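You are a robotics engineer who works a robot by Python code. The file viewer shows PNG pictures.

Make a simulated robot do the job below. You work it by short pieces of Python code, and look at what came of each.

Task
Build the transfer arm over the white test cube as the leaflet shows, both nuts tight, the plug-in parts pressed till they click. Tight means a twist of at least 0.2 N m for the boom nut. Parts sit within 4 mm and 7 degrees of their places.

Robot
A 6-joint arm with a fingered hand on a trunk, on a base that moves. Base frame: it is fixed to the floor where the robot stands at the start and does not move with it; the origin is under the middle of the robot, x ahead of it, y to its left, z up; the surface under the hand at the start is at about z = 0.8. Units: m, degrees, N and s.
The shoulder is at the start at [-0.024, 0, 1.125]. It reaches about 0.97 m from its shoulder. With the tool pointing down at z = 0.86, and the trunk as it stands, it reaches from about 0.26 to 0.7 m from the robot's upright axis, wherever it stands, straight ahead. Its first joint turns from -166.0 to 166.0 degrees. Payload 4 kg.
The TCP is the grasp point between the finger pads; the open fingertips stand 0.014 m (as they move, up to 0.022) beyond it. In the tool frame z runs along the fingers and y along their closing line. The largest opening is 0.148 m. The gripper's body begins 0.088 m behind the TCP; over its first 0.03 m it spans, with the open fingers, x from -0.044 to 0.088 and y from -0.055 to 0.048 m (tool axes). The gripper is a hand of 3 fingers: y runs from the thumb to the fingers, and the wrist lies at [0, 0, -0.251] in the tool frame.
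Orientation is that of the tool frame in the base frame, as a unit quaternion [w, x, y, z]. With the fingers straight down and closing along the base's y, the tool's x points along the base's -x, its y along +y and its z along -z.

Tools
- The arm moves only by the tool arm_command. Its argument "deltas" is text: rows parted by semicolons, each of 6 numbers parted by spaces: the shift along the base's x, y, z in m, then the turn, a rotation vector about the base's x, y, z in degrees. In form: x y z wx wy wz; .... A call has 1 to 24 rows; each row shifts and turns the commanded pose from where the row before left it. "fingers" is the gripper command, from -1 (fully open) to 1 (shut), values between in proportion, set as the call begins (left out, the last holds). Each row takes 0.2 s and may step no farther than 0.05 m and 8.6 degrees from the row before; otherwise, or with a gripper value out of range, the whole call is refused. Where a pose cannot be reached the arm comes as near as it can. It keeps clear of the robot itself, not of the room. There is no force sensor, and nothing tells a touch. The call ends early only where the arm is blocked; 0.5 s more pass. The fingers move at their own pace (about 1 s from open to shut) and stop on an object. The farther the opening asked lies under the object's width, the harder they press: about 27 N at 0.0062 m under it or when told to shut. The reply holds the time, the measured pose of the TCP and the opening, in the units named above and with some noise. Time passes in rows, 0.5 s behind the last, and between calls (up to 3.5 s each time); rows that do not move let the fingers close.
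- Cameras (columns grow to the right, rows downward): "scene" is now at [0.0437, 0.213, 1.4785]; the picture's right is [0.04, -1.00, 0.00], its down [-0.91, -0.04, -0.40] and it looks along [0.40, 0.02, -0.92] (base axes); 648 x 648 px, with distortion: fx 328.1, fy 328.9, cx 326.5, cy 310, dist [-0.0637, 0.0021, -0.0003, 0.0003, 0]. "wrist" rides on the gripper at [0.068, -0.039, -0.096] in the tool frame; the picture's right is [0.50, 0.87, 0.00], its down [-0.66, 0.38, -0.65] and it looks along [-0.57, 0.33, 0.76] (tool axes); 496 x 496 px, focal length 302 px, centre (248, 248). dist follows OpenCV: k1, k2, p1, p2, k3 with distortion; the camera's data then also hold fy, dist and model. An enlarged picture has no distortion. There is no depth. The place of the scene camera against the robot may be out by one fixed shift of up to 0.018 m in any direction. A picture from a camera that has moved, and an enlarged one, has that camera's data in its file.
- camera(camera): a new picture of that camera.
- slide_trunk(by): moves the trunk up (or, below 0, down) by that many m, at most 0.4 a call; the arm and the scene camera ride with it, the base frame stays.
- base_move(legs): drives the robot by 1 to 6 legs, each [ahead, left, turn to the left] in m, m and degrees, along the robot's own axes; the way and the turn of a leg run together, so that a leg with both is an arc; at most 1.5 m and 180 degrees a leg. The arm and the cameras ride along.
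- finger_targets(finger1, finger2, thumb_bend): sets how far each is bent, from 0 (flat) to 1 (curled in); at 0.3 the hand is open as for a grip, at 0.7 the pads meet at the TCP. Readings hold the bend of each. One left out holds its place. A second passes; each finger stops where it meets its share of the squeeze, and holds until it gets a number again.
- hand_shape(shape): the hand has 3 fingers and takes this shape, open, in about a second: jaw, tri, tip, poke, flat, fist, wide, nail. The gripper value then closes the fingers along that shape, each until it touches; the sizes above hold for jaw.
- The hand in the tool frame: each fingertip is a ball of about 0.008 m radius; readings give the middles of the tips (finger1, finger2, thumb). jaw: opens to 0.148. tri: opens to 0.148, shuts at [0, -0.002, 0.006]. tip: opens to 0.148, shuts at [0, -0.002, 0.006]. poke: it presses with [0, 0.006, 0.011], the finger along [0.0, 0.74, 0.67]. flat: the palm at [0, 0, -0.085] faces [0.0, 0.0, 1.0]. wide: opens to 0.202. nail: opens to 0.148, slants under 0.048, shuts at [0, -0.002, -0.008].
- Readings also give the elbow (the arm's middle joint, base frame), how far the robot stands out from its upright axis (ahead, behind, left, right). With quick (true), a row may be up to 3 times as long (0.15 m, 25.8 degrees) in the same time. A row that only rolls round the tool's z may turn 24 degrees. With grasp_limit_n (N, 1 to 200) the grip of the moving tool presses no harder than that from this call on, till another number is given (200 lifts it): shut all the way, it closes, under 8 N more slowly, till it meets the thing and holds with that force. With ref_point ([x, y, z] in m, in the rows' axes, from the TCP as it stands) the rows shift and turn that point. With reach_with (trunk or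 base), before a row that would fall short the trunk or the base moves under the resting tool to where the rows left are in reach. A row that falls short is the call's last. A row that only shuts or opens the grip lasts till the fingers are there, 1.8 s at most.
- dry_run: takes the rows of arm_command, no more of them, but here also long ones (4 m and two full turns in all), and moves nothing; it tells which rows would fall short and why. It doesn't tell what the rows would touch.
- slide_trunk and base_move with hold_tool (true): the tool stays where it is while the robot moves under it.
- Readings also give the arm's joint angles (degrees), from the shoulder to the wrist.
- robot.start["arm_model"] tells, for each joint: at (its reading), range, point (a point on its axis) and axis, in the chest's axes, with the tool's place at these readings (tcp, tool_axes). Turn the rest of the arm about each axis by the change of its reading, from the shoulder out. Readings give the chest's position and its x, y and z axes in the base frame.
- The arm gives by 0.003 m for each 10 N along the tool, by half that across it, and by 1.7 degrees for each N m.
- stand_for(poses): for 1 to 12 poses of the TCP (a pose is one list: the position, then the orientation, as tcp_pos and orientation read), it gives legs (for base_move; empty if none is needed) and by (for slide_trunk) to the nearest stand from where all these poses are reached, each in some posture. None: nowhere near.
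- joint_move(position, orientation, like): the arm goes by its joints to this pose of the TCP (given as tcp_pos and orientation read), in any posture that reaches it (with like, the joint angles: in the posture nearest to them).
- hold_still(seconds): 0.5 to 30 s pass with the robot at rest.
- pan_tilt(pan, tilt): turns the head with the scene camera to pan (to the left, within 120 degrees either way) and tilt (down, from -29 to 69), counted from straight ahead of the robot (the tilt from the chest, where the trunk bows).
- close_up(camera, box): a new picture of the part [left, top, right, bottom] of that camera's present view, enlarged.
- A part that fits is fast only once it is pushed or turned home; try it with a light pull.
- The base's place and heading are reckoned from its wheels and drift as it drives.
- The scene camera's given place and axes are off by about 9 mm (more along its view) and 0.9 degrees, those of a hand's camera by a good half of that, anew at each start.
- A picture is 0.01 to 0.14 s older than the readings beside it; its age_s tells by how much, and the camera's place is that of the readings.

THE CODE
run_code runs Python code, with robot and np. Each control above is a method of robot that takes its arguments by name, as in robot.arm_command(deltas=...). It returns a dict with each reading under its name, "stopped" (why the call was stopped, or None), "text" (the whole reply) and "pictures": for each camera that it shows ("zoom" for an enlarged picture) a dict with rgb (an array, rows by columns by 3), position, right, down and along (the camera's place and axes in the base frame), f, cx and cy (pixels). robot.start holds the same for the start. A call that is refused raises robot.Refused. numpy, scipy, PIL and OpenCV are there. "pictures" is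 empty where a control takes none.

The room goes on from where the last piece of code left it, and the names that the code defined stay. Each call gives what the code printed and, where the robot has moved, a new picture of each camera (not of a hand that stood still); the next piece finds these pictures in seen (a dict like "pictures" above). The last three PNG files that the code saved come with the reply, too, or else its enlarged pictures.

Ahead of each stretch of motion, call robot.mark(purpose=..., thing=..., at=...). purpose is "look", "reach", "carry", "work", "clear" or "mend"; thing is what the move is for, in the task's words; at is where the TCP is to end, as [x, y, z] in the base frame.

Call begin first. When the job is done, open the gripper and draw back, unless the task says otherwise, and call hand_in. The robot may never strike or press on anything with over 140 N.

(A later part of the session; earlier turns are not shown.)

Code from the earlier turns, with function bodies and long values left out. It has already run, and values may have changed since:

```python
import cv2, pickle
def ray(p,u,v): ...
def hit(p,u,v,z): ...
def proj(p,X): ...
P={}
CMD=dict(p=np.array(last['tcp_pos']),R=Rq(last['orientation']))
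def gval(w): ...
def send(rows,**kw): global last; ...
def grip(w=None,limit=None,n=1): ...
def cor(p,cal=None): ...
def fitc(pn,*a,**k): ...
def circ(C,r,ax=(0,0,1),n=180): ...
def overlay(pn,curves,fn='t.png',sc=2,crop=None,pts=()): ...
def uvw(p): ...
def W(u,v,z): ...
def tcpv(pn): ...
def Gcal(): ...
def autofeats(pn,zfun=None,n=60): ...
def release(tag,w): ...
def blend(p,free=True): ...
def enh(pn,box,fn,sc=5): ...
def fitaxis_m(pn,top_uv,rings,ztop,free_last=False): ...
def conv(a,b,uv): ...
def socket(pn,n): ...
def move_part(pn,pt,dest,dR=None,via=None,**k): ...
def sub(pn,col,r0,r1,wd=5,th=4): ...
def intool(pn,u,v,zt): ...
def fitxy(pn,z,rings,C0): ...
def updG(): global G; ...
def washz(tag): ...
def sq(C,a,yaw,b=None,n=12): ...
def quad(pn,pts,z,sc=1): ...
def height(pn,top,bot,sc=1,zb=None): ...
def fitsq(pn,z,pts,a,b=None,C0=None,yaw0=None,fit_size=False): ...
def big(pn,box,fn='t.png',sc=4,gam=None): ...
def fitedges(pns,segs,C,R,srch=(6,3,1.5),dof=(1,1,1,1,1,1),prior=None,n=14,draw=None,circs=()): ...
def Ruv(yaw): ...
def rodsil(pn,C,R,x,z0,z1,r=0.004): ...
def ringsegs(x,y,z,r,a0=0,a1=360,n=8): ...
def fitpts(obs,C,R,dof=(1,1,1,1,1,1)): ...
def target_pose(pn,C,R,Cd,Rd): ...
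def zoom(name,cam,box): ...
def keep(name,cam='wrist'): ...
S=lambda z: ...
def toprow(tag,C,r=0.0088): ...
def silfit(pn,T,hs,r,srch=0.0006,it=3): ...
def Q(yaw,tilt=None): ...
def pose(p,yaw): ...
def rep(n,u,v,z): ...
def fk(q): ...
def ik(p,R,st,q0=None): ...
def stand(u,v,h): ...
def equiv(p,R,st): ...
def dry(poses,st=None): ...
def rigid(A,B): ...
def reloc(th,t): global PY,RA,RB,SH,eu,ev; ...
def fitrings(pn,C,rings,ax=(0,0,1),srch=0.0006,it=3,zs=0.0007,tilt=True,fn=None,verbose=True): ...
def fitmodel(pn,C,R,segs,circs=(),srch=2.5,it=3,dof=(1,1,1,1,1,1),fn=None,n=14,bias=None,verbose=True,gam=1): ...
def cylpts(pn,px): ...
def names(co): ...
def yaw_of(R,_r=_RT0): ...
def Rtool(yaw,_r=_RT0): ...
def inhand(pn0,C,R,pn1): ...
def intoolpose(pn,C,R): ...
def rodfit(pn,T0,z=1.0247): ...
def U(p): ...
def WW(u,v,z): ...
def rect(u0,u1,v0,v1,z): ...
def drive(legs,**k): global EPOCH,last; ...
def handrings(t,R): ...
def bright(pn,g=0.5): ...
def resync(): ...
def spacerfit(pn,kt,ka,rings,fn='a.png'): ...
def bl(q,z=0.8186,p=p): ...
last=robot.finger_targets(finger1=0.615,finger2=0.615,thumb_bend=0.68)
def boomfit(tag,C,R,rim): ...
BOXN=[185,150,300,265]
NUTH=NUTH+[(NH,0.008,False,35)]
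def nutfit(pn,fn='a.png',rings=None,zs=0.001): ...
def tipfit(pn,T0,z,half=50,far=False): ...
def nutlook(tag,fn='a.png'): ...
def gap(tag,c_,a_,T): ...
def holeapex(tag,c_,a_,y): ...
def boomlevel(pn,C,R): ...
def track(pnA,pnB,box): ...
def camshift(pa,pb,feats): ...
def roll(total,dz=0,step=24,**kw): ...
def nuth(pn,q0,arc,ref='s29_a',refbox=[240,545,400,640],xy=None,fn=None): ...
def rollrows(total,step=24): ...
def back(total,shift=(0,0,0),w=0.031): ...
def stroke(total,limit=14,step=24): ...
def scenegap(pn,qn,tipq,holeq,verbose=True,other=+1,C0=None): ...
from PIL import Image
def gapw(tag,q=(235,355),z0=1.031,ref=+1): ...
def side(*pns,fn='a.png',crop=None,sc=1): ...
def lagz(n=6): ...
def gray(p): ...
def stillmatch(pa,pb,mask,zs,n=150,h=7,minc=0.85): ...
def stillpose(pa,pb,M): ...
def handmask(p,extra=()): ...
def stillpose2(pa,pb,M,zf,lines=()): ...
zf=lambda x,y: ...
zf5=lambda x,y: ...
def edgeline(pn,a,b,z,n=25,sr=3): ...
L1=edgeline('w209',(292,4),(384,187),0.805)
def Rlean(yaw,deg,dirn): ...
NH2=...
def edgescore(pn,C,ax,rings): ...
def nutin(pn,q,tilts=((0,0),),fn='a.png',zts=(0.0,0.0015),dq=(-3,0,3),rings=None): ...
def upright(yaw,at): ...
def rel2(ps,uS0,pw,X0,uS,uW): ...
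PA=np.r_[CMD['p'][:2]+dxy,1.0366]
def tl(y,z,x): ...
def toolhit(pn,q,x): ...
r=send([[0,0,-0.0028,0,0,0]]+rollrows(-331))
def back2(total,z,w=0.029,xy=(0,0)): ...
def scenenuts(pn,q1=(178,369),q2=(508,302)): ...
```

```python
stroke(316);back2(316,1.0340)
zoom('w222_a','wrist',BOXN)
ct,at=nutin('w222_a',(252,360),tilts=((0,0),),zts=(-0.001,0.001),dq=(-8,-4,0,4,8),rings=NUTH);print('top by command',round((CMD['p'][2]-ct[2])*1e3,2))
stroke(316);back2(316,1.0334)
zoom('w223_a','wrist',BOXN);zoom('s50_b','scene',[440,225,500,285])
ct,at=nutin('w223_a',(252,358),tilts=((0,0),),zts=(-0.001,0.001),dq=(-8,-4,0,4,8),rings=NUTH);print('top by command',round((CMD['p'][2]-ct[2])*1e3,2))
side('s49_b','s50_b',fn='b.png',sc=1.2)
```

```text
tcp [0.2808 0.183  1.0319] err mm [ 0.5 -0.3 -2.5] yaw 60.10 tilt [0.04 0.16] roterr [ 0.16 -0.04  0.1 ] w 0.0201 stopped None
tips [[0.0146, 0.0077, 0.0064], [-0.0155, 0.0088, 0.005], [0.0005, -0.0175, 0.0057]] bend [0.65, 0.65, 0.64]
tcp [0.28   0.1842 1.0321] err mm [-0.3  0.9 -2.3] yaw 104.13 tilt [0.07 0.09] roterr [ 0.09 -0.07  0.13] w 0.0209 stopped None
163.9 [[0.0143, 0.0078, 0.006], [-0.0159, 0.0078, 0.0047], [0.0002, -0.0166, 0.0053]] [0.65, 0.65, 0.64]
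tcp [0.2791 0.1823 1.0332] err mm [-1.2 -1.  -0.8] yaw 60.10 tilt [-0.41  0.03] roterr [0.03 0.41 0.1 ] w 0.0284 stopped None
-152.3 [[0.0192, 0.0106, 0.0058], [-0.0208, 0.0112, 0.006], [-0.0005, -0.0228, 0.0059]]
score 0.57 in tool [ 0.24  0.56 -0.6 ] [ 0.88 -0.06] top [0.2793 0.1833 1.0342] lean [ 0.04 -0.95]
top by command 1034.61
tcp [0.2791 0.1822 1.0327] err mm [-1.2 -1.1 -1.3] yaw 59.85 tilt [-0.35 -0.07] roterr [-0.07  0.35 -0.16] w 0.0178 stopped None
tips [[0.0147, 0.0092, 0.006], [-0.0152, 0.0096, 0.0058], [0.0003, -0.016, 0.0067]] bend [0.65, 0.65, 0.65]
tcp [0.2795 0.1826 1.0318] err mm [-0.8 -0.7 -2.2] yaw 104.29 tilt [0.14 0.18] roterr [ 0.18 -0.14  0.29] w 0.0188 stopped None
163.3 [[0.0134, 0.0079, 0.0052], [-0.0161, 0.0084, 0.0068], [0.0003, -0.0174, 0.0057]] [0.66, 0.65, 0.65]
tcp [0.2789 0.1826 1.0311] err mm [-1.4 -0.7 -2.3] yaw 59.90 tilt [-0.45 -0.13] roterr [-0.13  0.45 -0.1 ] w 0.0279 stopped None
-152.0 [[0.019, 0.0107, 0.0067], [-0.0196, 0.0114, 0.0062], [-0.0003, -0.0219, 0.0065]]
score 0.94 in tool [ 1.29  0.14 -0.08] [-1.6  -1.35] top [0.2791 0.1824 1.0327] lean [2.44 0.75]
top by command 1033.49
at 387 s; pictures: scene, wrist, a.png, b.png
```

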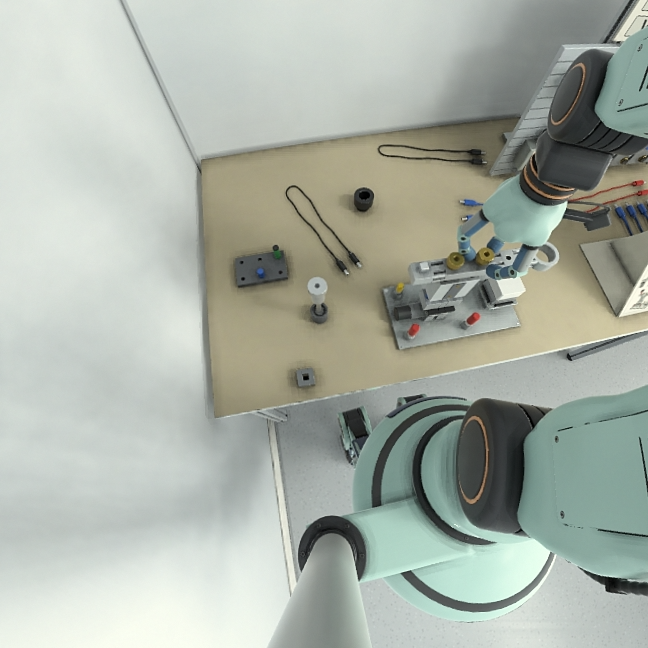

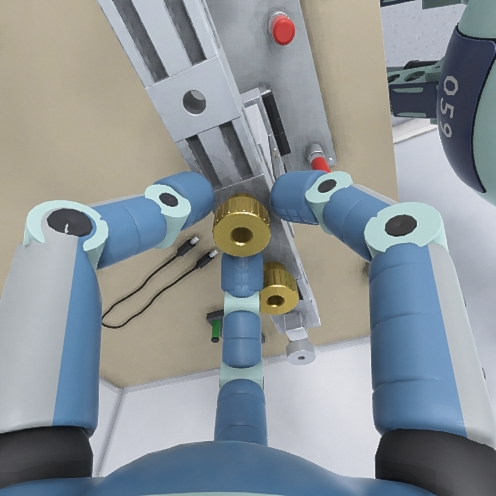

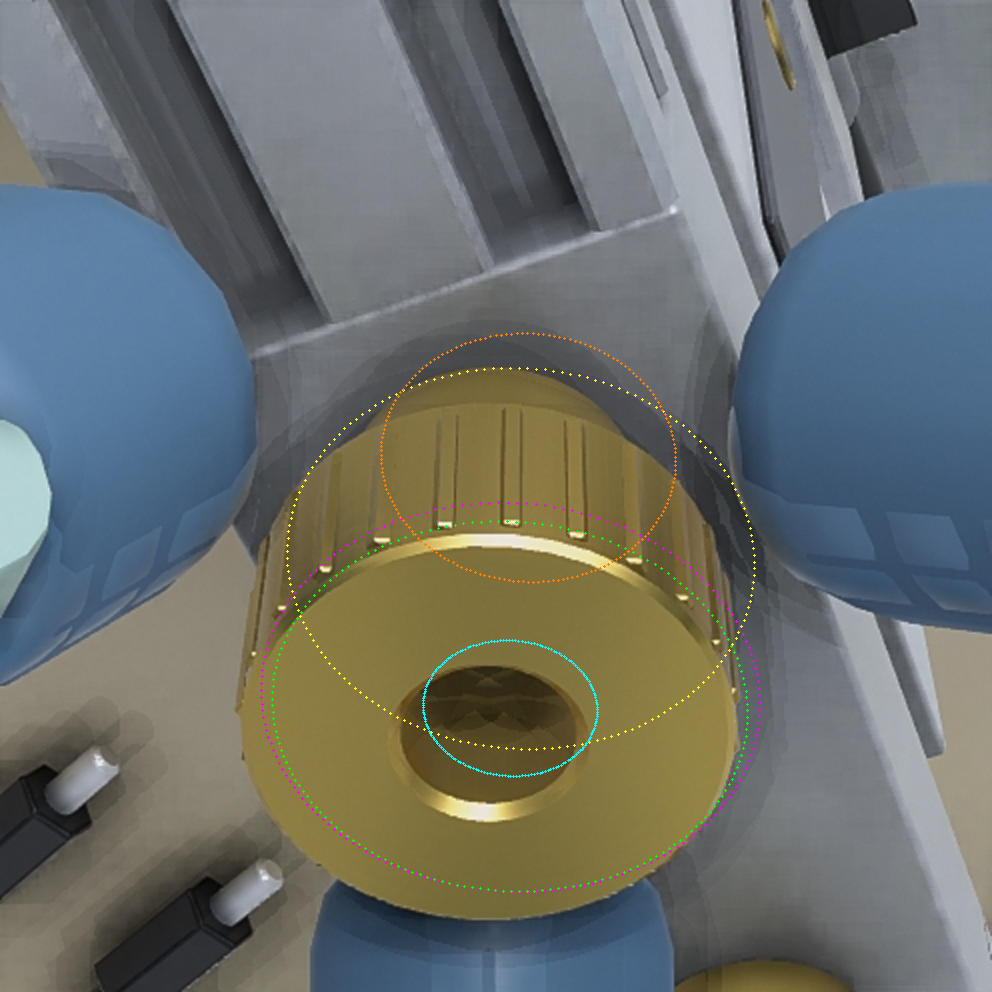

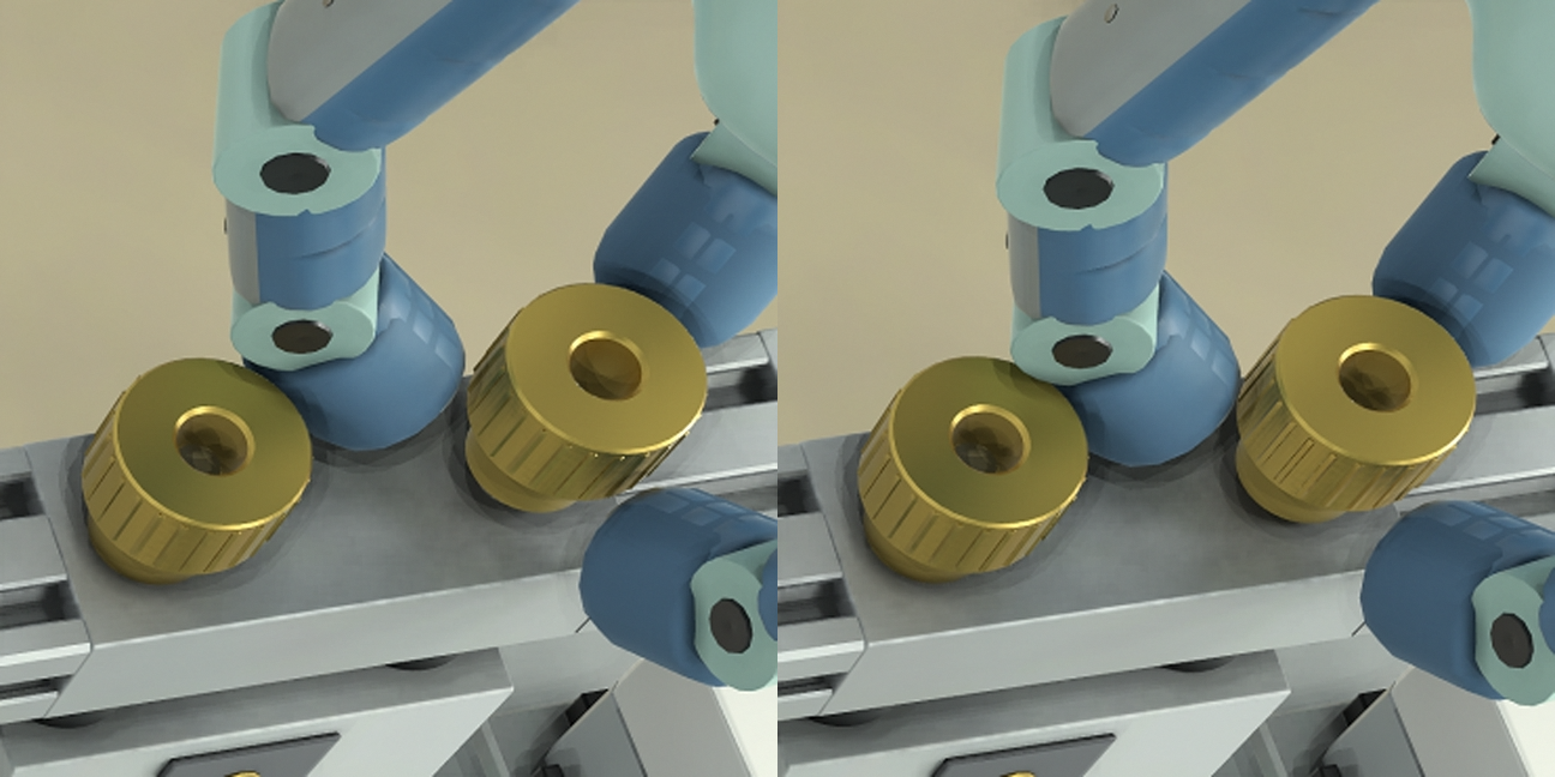

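```python
ct,at=nutin('w223_a',(244.5,368),tilts=((0,0),),zts=(-0.001,0.001),dq=(-3,0,3),rings=NUTH);print('top by command',round((CMD['p'][2]-ct[2])*1e3,2))
def scenenuts(pn,q1,q2,fn=None):
    p=cor(P[pn]);o=[];cs=[]
    for q,z in ((q1,1.0308),(q2,1.033)):
        c,a=fitrings(pn,hit(p,*q,z),[(0.0,0.0048,True,80),(0.0006,0.012,True,80)],tilt=False,zs=1e-5,srch=0.0004,it=5,verbose=False);o.append(proj(p,c[None])[0]);cs+=[circ(c,0.0048),circ(c-[0,0,0.0006],0.012)]
    a=hit(p,*o[0],1.0308);d=ray(p,*o[1])
    ts=np.linspace(1.025,1.04,301);Q=p['position']+d*((ts-p['position'][2])/d[2])[:,None];k=abs(np.linalg.norm((Q-a)[:,:2],axis=1)-0.048).argmin()
    print(pn,np.round(o,1).tolist(),'second nut over first mm %.2f'%((ts[k]-1.0308)*1e3),'yaw %.1f'%(np.degrees(np.arctan2(*(Q[k]-a)[[1,0]]))+90))
    if fn:overlay(pn,cs,fn)
    return o
scenenuts('s47_b',(178.5,369),(510,299));scenenuts('s49_b',(178,367),(504.5,304));scenenuts('s50_b',(177,365),(498,314),fn='b.png')
```

```text
score 0.63 in tool [-0.41 -0.05 -0.37] [ 1.07 -0.08] top [0.2801 0.1838 1.033 ] lean [ 0.01 -0.93]
top by command 1033.78
s47_b [[179.4, 369.7], [510.3, 298.5]] second nut over first mm 5.15 yaw 22.2
s49_b [[177.8, 367.1], [506.5, 303.9]] second nut over first mm 4.00 yaw 21.4
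s50_b [[176.7, 365.8], [499.8, 314.0]] second nut over first mm 1.80 yaw 20.7
at 387 s; pictures: a.png, b.png
```

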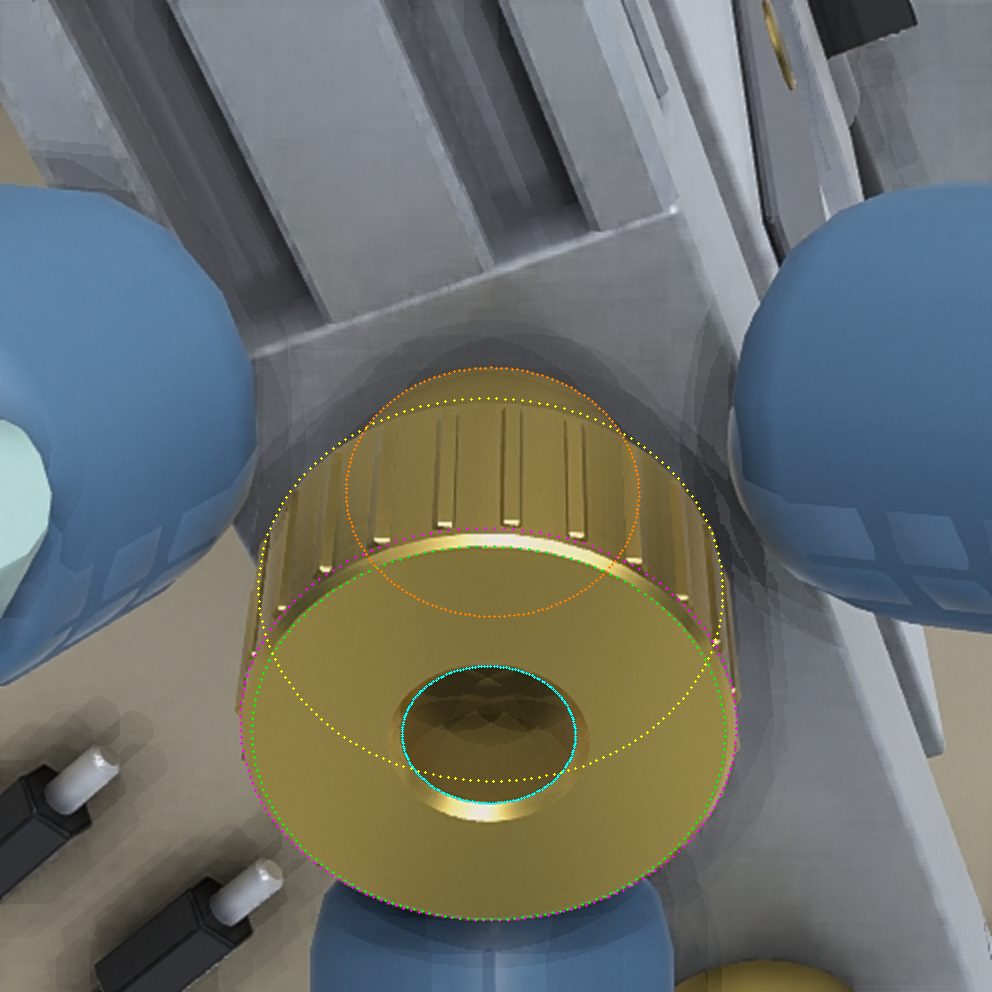

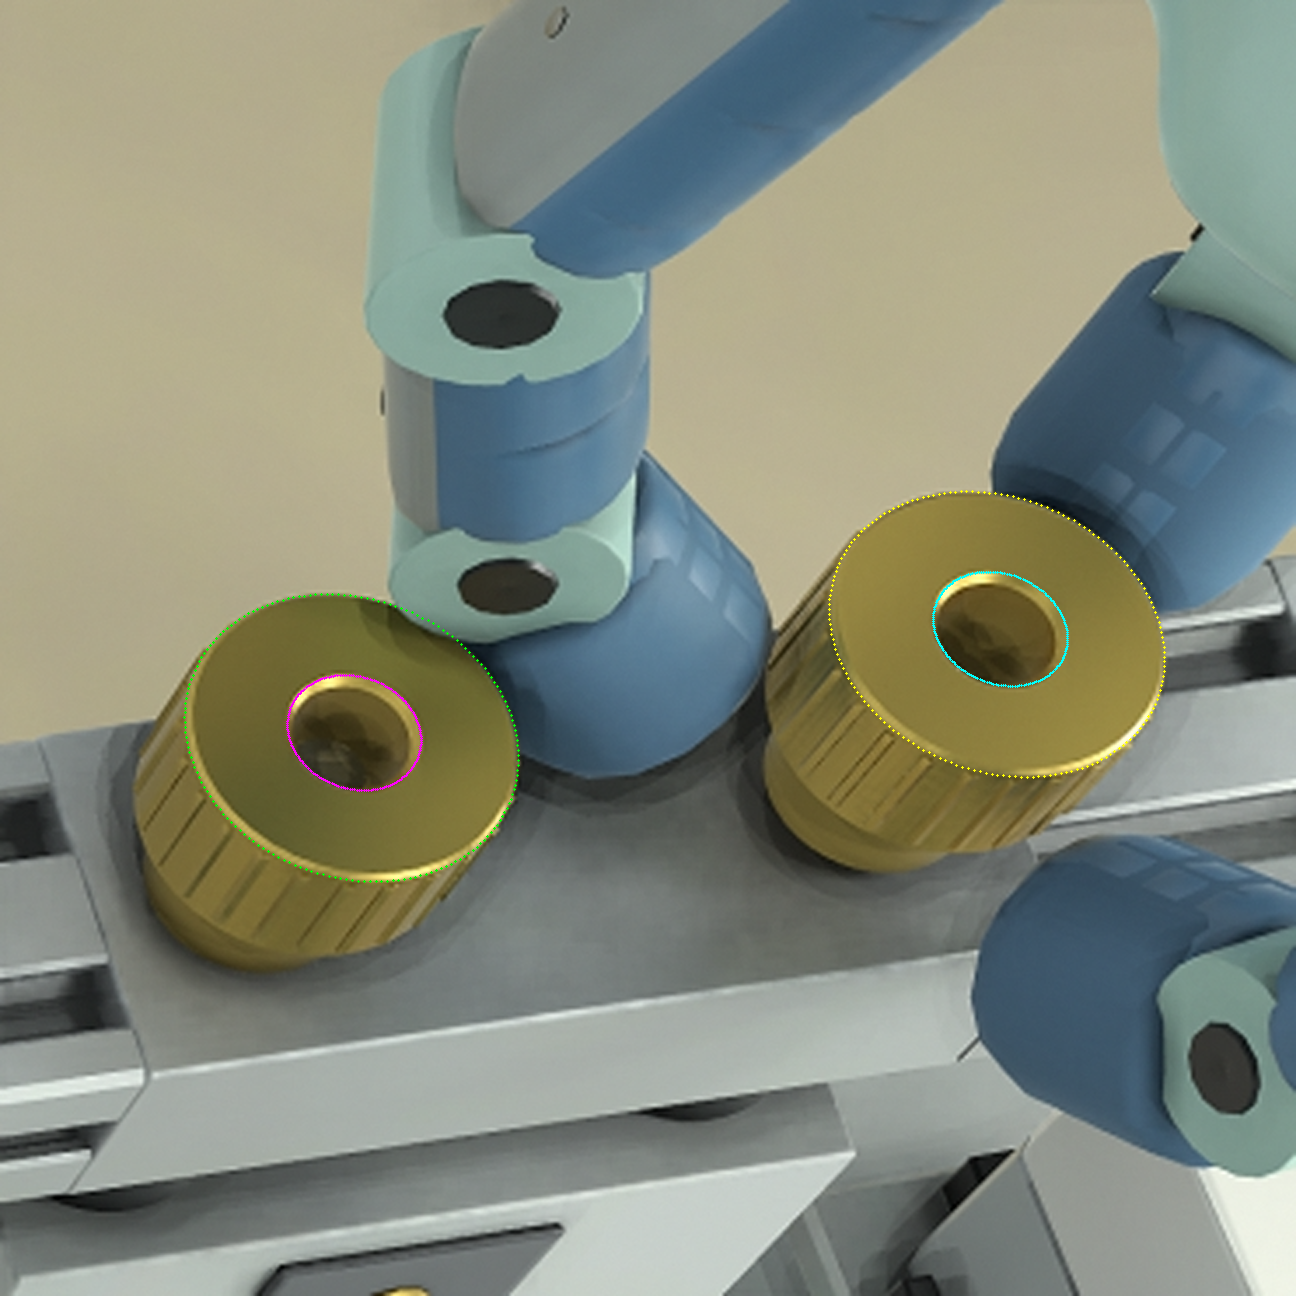

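```python
stroke(316);back2(316,1.0331)
zoom('w224_a','wrist',BOXN);zoom('s51_b','scene',[440,225,500,285]);keep('w224')
scenenuts('s51_b',(176.5,365.5),(496.5,319),fn='b.png')
ct,at=nutin('w224_a',(246,365),tilts=((0,0),),zts=(-0.0,0.0015),dq=(-8,-4,0,4,8),rings=NUTH)
```

```text
tcp [0.2791 0.1826 1.0313] err mm [-1.2 -0.7 -2.1] yaw 59.90 tilt [-0.45 -0.13] roterr [-0.13  0.45 -0.1 ] w 0.0182 stopped None
tips [[0.0145, 0.0073, 0.0057], [-0.0155, 0.0098, 0.0056], [0.0003, -0.0174, 0.0065]] bend [0.65, 0.64, 0.65]
tcp [0.2799 0.1829 1.0302] err mm [-0.4 -0.4 -3.2] yaw 103.90 tilt [-0.16 -0.02] roterr [-0.02  0.16 -0.1 ] w 0.018 stopped None
164.2 [[0.0136, 0.008, 0.0048], [-0.0153, 0.0089, 0.0059], [0.0003, -0.0174, 0.0065]] [0.66, 0.65, 0.65]
tcp [0.2802 0.1818 1.0315] err mm [-0.1 -1.5 -1.6] yaw 60.16 tilt [-0.3  -0.17] roterr [-0.17  0.3   0.16] w 0.0295 stopped None
-151.9 [[0.0196, 0.0116, 0.0056], [-0.0198, 0.0115, 0.0057], [0.0004, -0.0218, 0.0064]]
s51_b [[176.3, 365.1], [496.7, 319.2]] second nut over first mm 0.70 yaw 20.3
score 0.61 in tool [-0.06  0.36  0.09] [ 1.22 -0.32] top [0.2796 0.1832 1.0324] lean [ 0.06 -1.03]
at 396 s; pictures: scene, wrist, b.png, a.png
```

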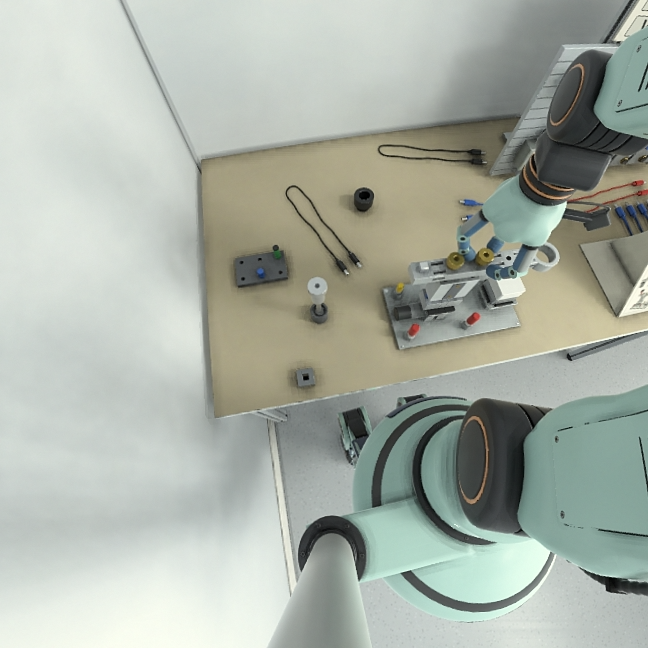

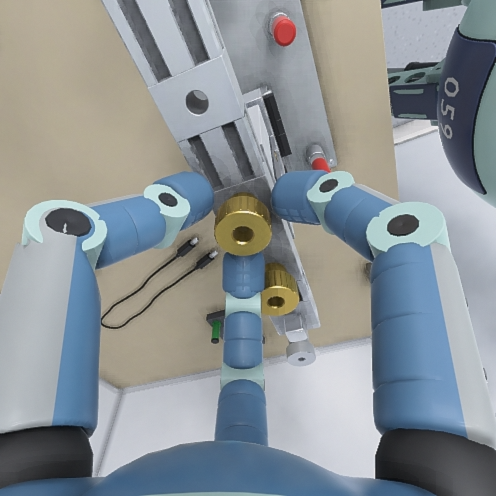

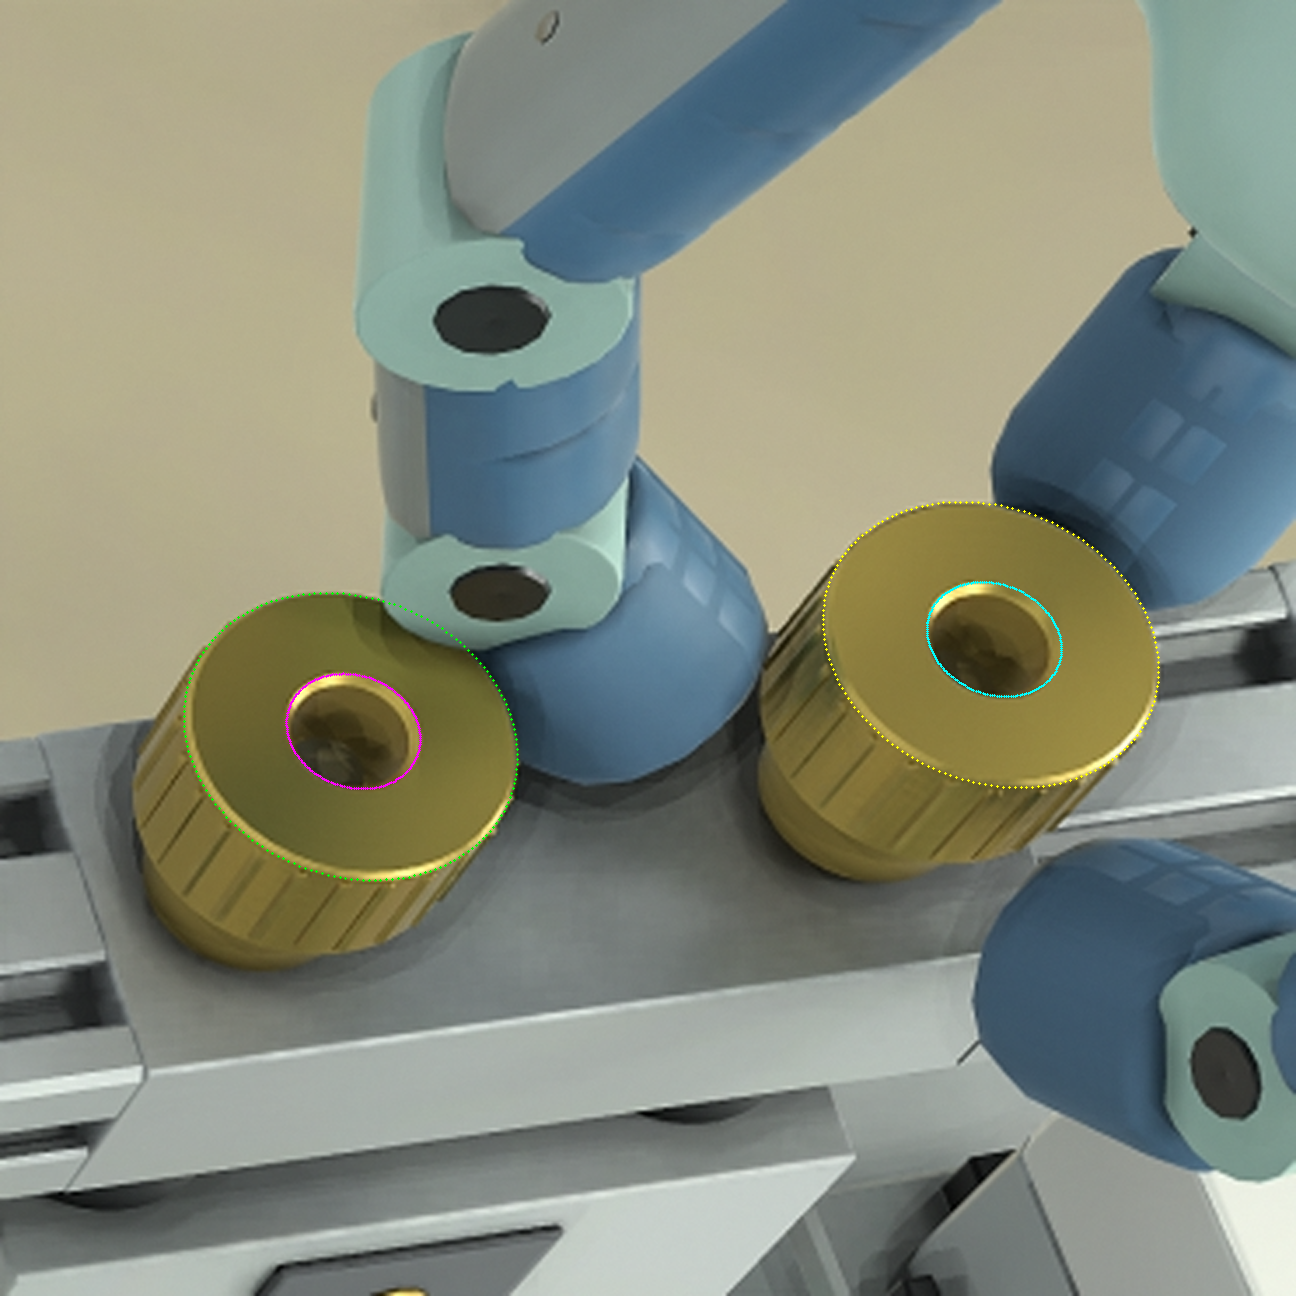

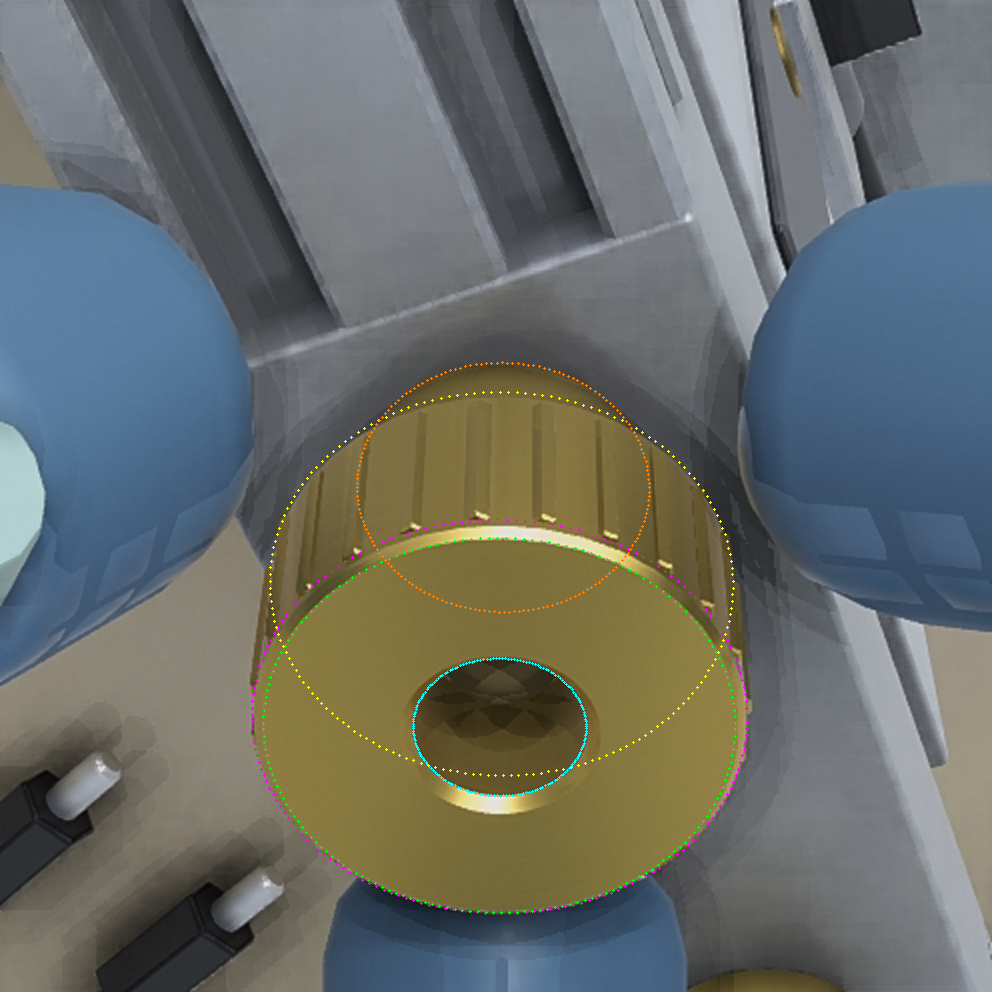

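```python
grip(limit=14);zoom('w225_a','wrist',BOXN)
r=roll(-180)
zoom('w226_a','wrist',BOXN);keep('w226');side('w225_a','w226_a',sc=1.5)
```

```text
tcp [0.2803 0.1818 1.0314] err mm [ 0.  -1.5 -1.7] yaw 59.85 tilt [-0.24 -0.27] roterr [-0.27  0.24 -0.16] w 0.0193 stopped None
tips [[0.0144, 0.0087, 0.0051], [-0.0156, 0.0094, 0.0065], [-0.0002, -0.0157, 0.0063]] bend [0.65, 0.65, 0.65]
tcp [0.2802 0.1842 1.0309] err mm [-0.1  0.9 -2.2] yaw -119.74 tilt [0.1  0.06] roterr [ 0.06 -0.1   0.26] w 0.0196 stopped None
27.7 [140.0, -200.0] [[0.0154, 0.008, 0.0054], [-0.0151, 0.0075, 0.0064], [-0.0002, -0.0157, 0.0063]]
at 399 s; pictures: scene, wrist, a.png
```

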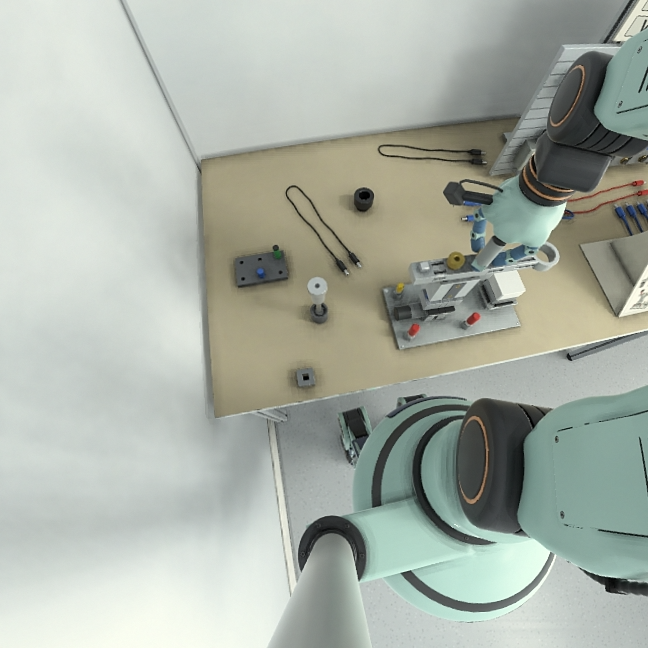

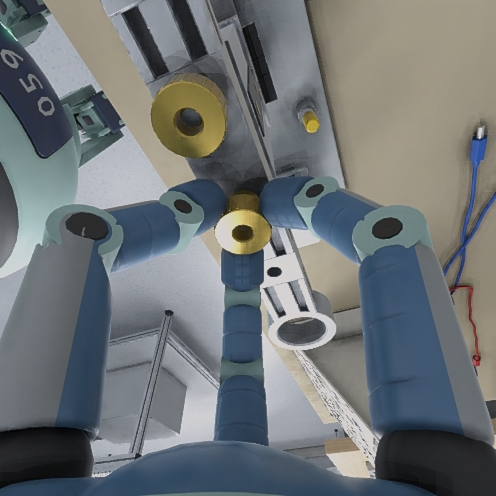

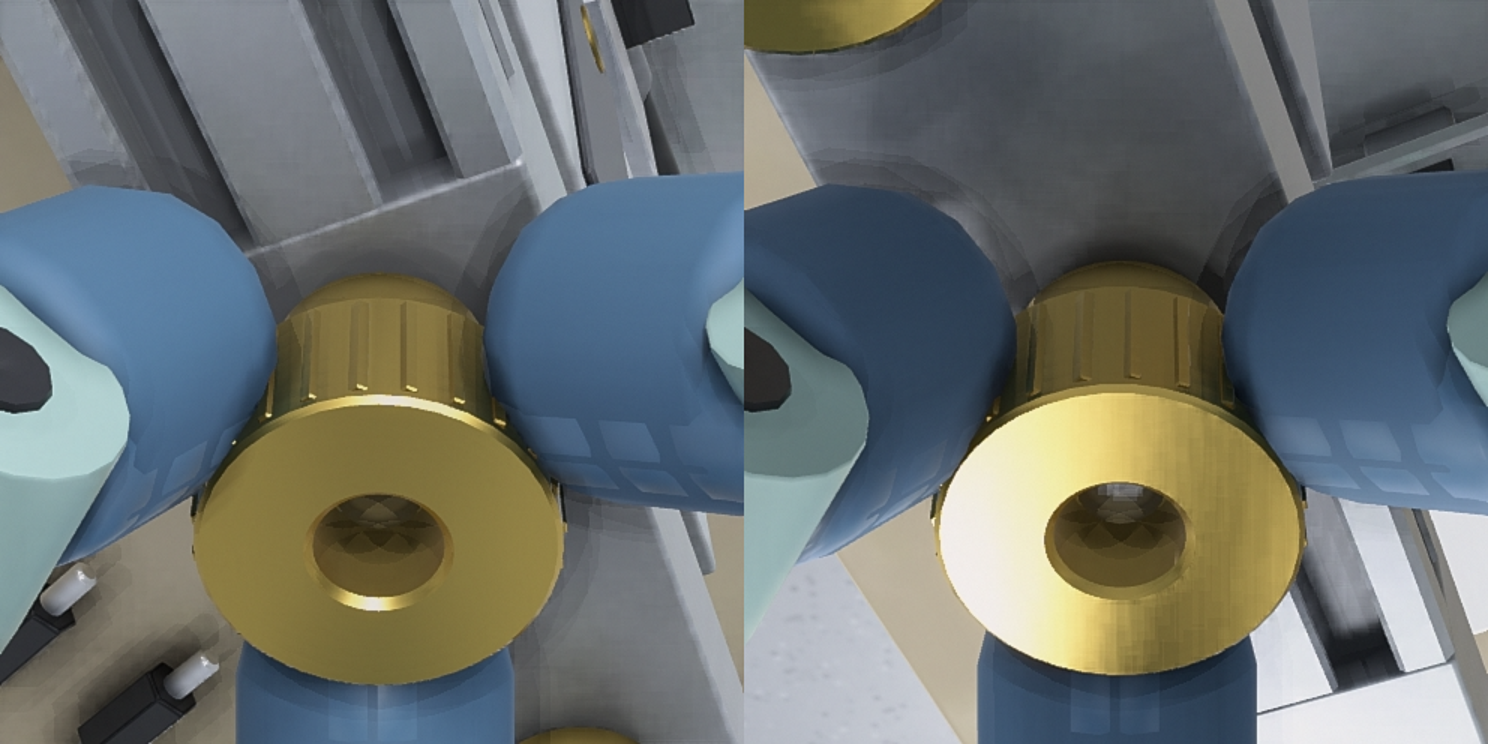

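```python
def drag(pn,ref='w226'):
    a=track(ref,pn,[303,180,328,202]);b=track(ref,pn,[228,280,258,312]);return a,b
for i in range(4):
    r=send([[0,0,0,0,0,a] for a in (-7,-11,-7)]);T=np.array(r['fingertips'])
    tag='w%d'%(227+i);keep(tag);zoom(tag+'_a','wrist',BOXN);a,b=drag(tag);print(tag,yaw_of(CMD['R']),T.tolist(),a,b)
    if b[0]>1.5 or a[0]<-2:break
side('w226_a',tag+'_a',sc=1.5)
```

```text
tcp [0.2802 0.1841 1.031 ] err mm [-0.1  0.8 -2.1] yaw -144.83 tilt [0.04 0.25] roterr [ 0.25 -0.04  0.17] w 0.0195 stopped None
w227 -145.0 [[0.0154, 0.008, 0.0054], [-0.0151, 0.0075, 0.0064], [0.0003, -0.0182, 0.0064]] (np.float64(-0.31), np.float64(-0.18)) (np.float64(-0.29), np.float64(-0.12))
tcp [0.2799 0.1839 1.0301] err mm [-0.4  0.6 -3. ] yaw -169.90 tilt [0.11 0.01] roterr [ 0.01 -0.11  0.1 ] w 0.0199 stopped None
w228 -169.99999999999997 [[0.0164, 0.0061, 0.0053], [-0.0143, 0.0092, 0.0057], [0.0003, -0.0182, 0.0064]] (np.float64(-2.11), np.float64(-3.26)) (np.float64(-0.62), np.float64(-0.38))
at 401 s; pictures: scene, wrist, a.png
```

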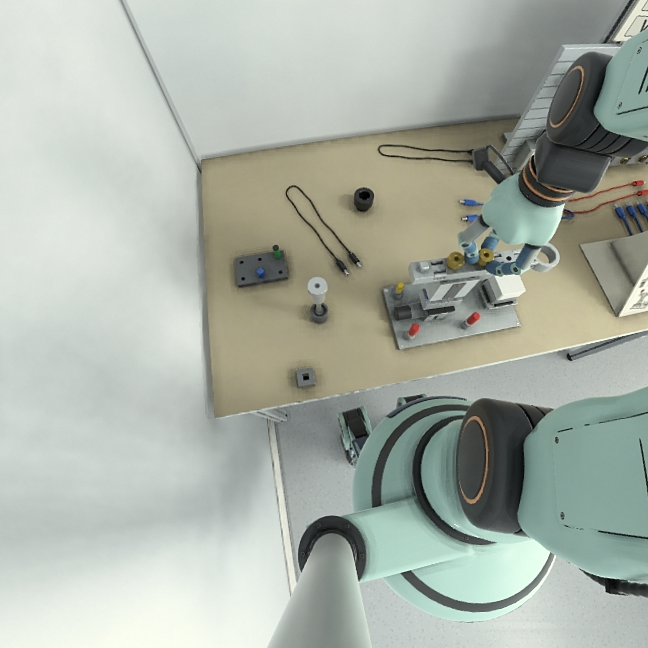

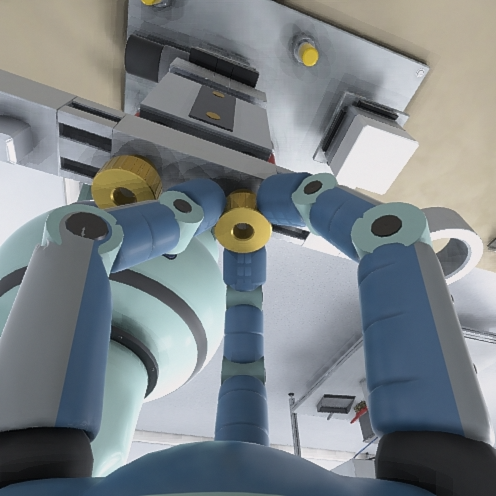

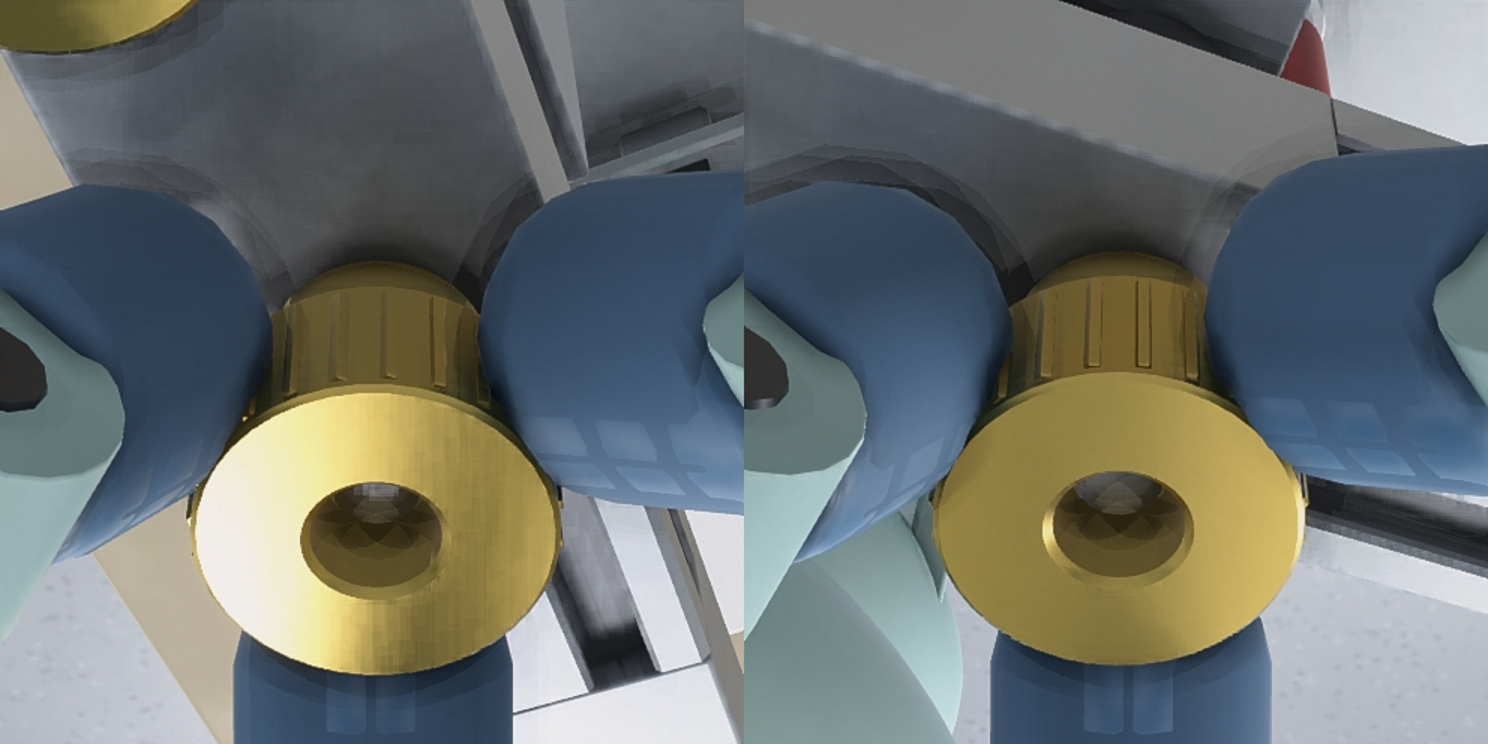

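```python
r=send([[0]*6]+[[0,0,0,0,0,a] for a in (-3,-5,-5,-3,-2)],fingers=1.0,grasp_limit_n=27);print(r['fingertips'],r['bend'],r['joint angles'])
keep('w229');zoom('w229_a','wrist',BOXN);side('w228_a','w229_a',sc=1.5)
def stackmask(pn):
    p=cor(P[pn]);polys=[]
    for (u0,u1,v,z0,z1) in ((-0.092,0.166,0.03,0.985,1.035),(-0.045,0.045,0.026,0.83,0.99)):
        for ua in np.arange(u0,u1,0.02):
            Q=np.array([W(u,vv,z) for u in (ua,min(ua+0.02,u1)) for vv in (-v,v) for z in (z0,z1)])
            if (((Q-p['position'])@p['along'])>0.02).all():polys.append(cv2.convexHull(np.int32(proj(p,Q))).reshape(-1,2))
    return handmask(P[pn],polys)
def zprior(pn):
    p=cor(P[pn])
    def zf(x,y):
        if ray(p,x,y)[2]>-0.1:return (0.4,0.3)
        q=uvw(hit(p,x,y,0.8));return (0.825,0.02) if q[1]>-0.125 and -0.49<q[0]<0.4 else (0.3,0.25)
    return zf
LA=uvw(L1[0][0]),uvw(L1[0][1]);print(LA)
def plateedge(pn):
    p=cor(P[pn]);d=(L1[0][1]-L1[0][0]);d/=np.linalg.norm(d);Q=L1[0].mean(0)+np.linspace(-0.2,0.2,200)[:,None]*d;u=np.array([uvw(q)[0] for q in Q]);Q=Q[(u>-0.08)&(u<0.17)]
    uv=proj(p,Q);m=handmask(P[pn]);ok=(uv>4).all(1)&(uv<491).all(1);ok[ok]&=m[uv[ok,1].astype(int),uv[ok,0].astype(int)]>0
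    return edgeline(pn,uv[ok][0],uv[ok][-1],0.805)
def windup(pa,pb,show=None):
    M=stillmatch(pa,pb,stackmask(pa),[0,0.3,0.55,0.80,0.83,0.86],n=220);la,lb=plateedge(pa),plateedge(pb)
    if show:
        im,im2=P[pa]['rgb'].copy(),P[pb]['rgb'].copy()
        for m in M:cv2.circle(im,tuple(int(round(x)) for x in m[0]),3,(255,0,255),1);cv2.circle(im2,tuple(int(round(x)) for x in m[1]),3,(255,0,255),1)
        for e in la[1]:cv2.circle(im,tuple(int(round(x)) for x in e),1,(255,0,0),1)
        for e in lb[1]:cv2.circle(im2,tuple(int(round(x)) for x in e),1,(255,0,0),1)
        Image.fromarray(np.hstack([im,im2])).resize((1600,800),Image.BICUBIC).save(show)
    return stillpose2(pa,pb,M,zprior(pa),[(la[0],lb[1])])
windup('w227','w228');windup('w228','w229','b.png')
```

```text
tcp [0.2801 0.1842 1.0298] err mm [-0.2  0.9 -3.3] yaw 172.43 tilt [-0.21  0.24] roterr [0.24 0.21 0.43] w 0.0197 stopped None
[[0.0145, 0.0057, 0.0042], [-0.0143, 0.0092, 0.0057], [-0.0002, -0.0159, 0.0045]] [0.66, 0.66, 0.65] [22.9, -9.0, 0.0, 137.5, 4.4, 44.8, 95.5]
(array([-0.0066,  0.0694,  0.805 ]), array([0.0934, 0.0666, 0.805 ]))
w227 dir 22.397 rms mm 0.08 len 161
w228 dir 22.473 rms mm 0.09 len 134
w227 w228 n 21 turn less command [-0.162 -0.119 -0.017] sd [0.087 0.104 0.034] tcp shift [-0.28 -0.78 -1.12] mad 0.03
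w228 dir 22.473 rms mm 0.09 len 134
Traceback (most recent call last):
  File "code265", line 30, in <module>
    windup('w227','w228');windup('w228','w229','b.png')
                          ~~~~~~^^^^^^^^^^^^^^^^^^^^^^^
  File "code265", line 22, in windup
    M=stillmatch(pa,pb,stackmask(pa),[0,0.3,0.55,0.80,0.83,0.86],n=220);la,lb=plateedge(pa),plateedge(pb)
                                                                                            ~~~~~~~~~^^^^
  File "code265", line 20, in plateedge
    return edgeline(pn,uv[ok][0],uv[ok][-1],0.805)
                       ~~~~~~^^^
IndexError: index 0 is out of bounds for axis 0 with size 0
at 403 s; pictures: scene, wrist, a.png
```

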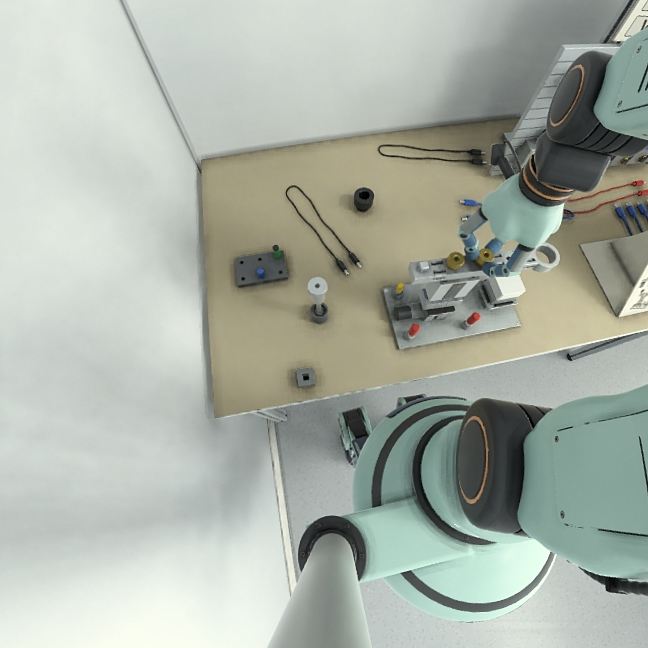

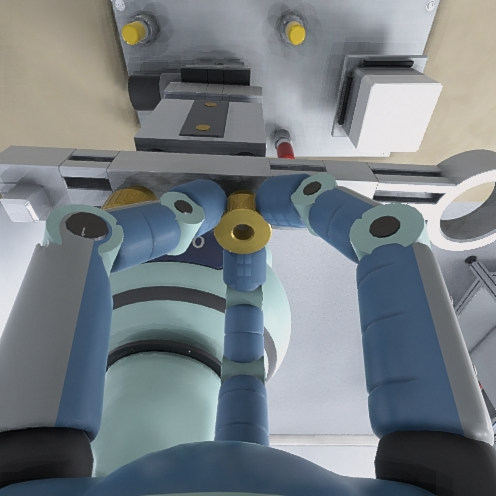

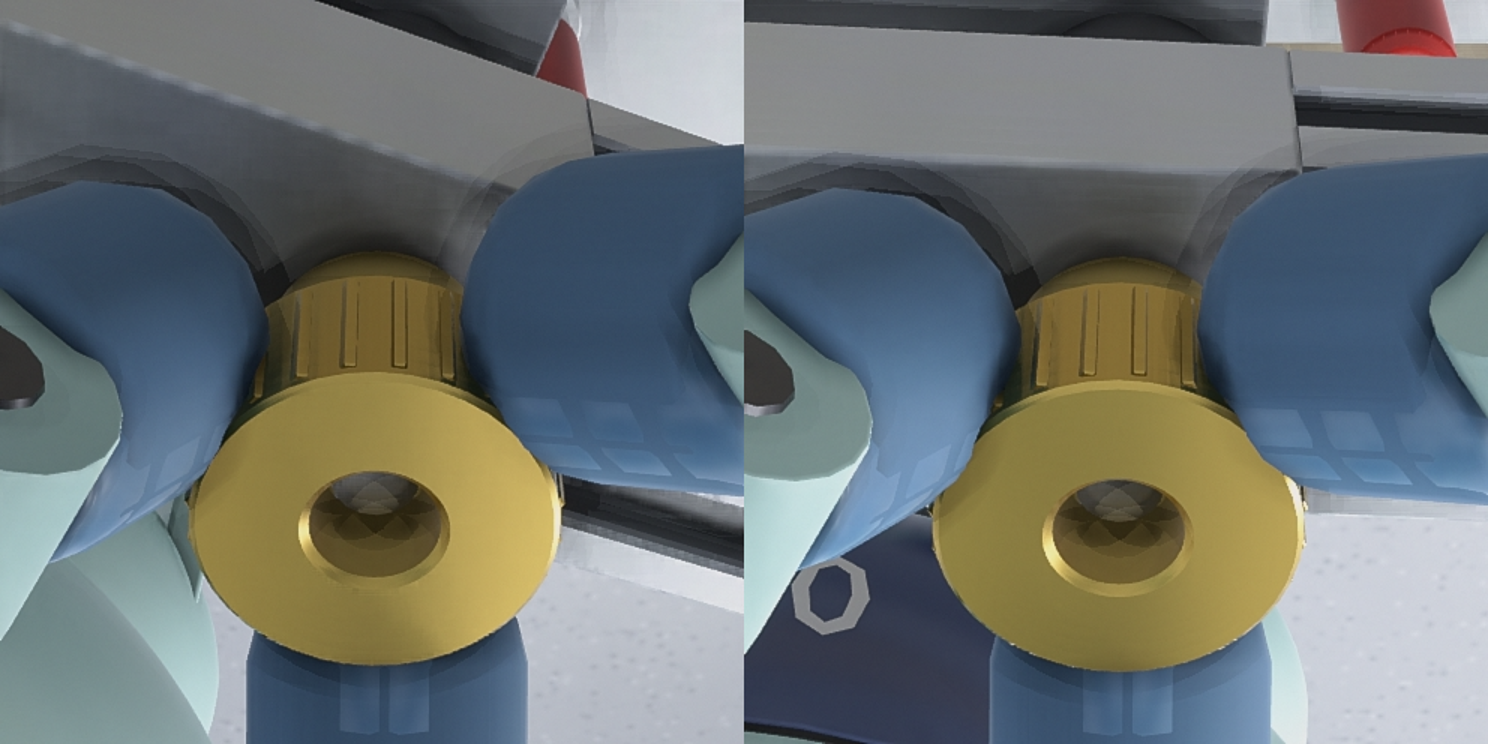

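```python
M=stillmatch('w228','w229',stackmask('w228'),[0,0.3,0.55,0.80,0.83,0.86],n=300,minc=0.8)
la=edgeline('w228',(127,6),(125,100),0.805);lb=edgeline('w229',(112,8),(137,122),0.805)
lc=edgeline('w228',(426,72),(407,106),0.805);ld=edgeline('w229',(437,6),(425,50),0.805)
stillpose2('w228','w229',M,zprior('w228'),[(la[0],lb[1]),(lc[0],ld[1])])
im,im2=P['w228']['rgb'].copy(),P['w229']['rgb'].copy()
for m in M:cv2.circle(im,tuple(int(round(x)) for x in m[0]),3,(255,0,255),1);cv2.circle(im2,tuple(int(round(x)) for x in m[1]),3,(255,0,255),1)
for e in np.r_[la[1],lc[1]]:cv2.circle(im,tuple(int(round(x)) for x in e),0,(255,0,0),1)
for e in np.r_[lb[1],ld[1]]:cv2.circle(im2,tuple(int(round(x)) for x in e),0,(255,0,0),1)
Image.fromarray(np.hstack([im,im2])).resize((1600,800),Image.BICUBIC).save('a.png')
zoom('s52_b','scene',[440,225,500,285]);side('s51_b','s52_b',fn='b.png',sc=1.2)
```

```text
w228 dir 22.772 rms mm 0.67 len 77
w229 dir 20.940 rms mm 1.34 len 93
w228 dir 22.968 rms mm 0.11 len 31
w229 dir 22.802 rms mm 0.07 len 31
w228 w229 n 24 turn less command [1.455 1.086 0.756] sd [0.106 0.081 0.097] tcp shift [ 2.2  -7.05  0.89] mad 0.02
at 403 s; pictures: a.png, b.png
```

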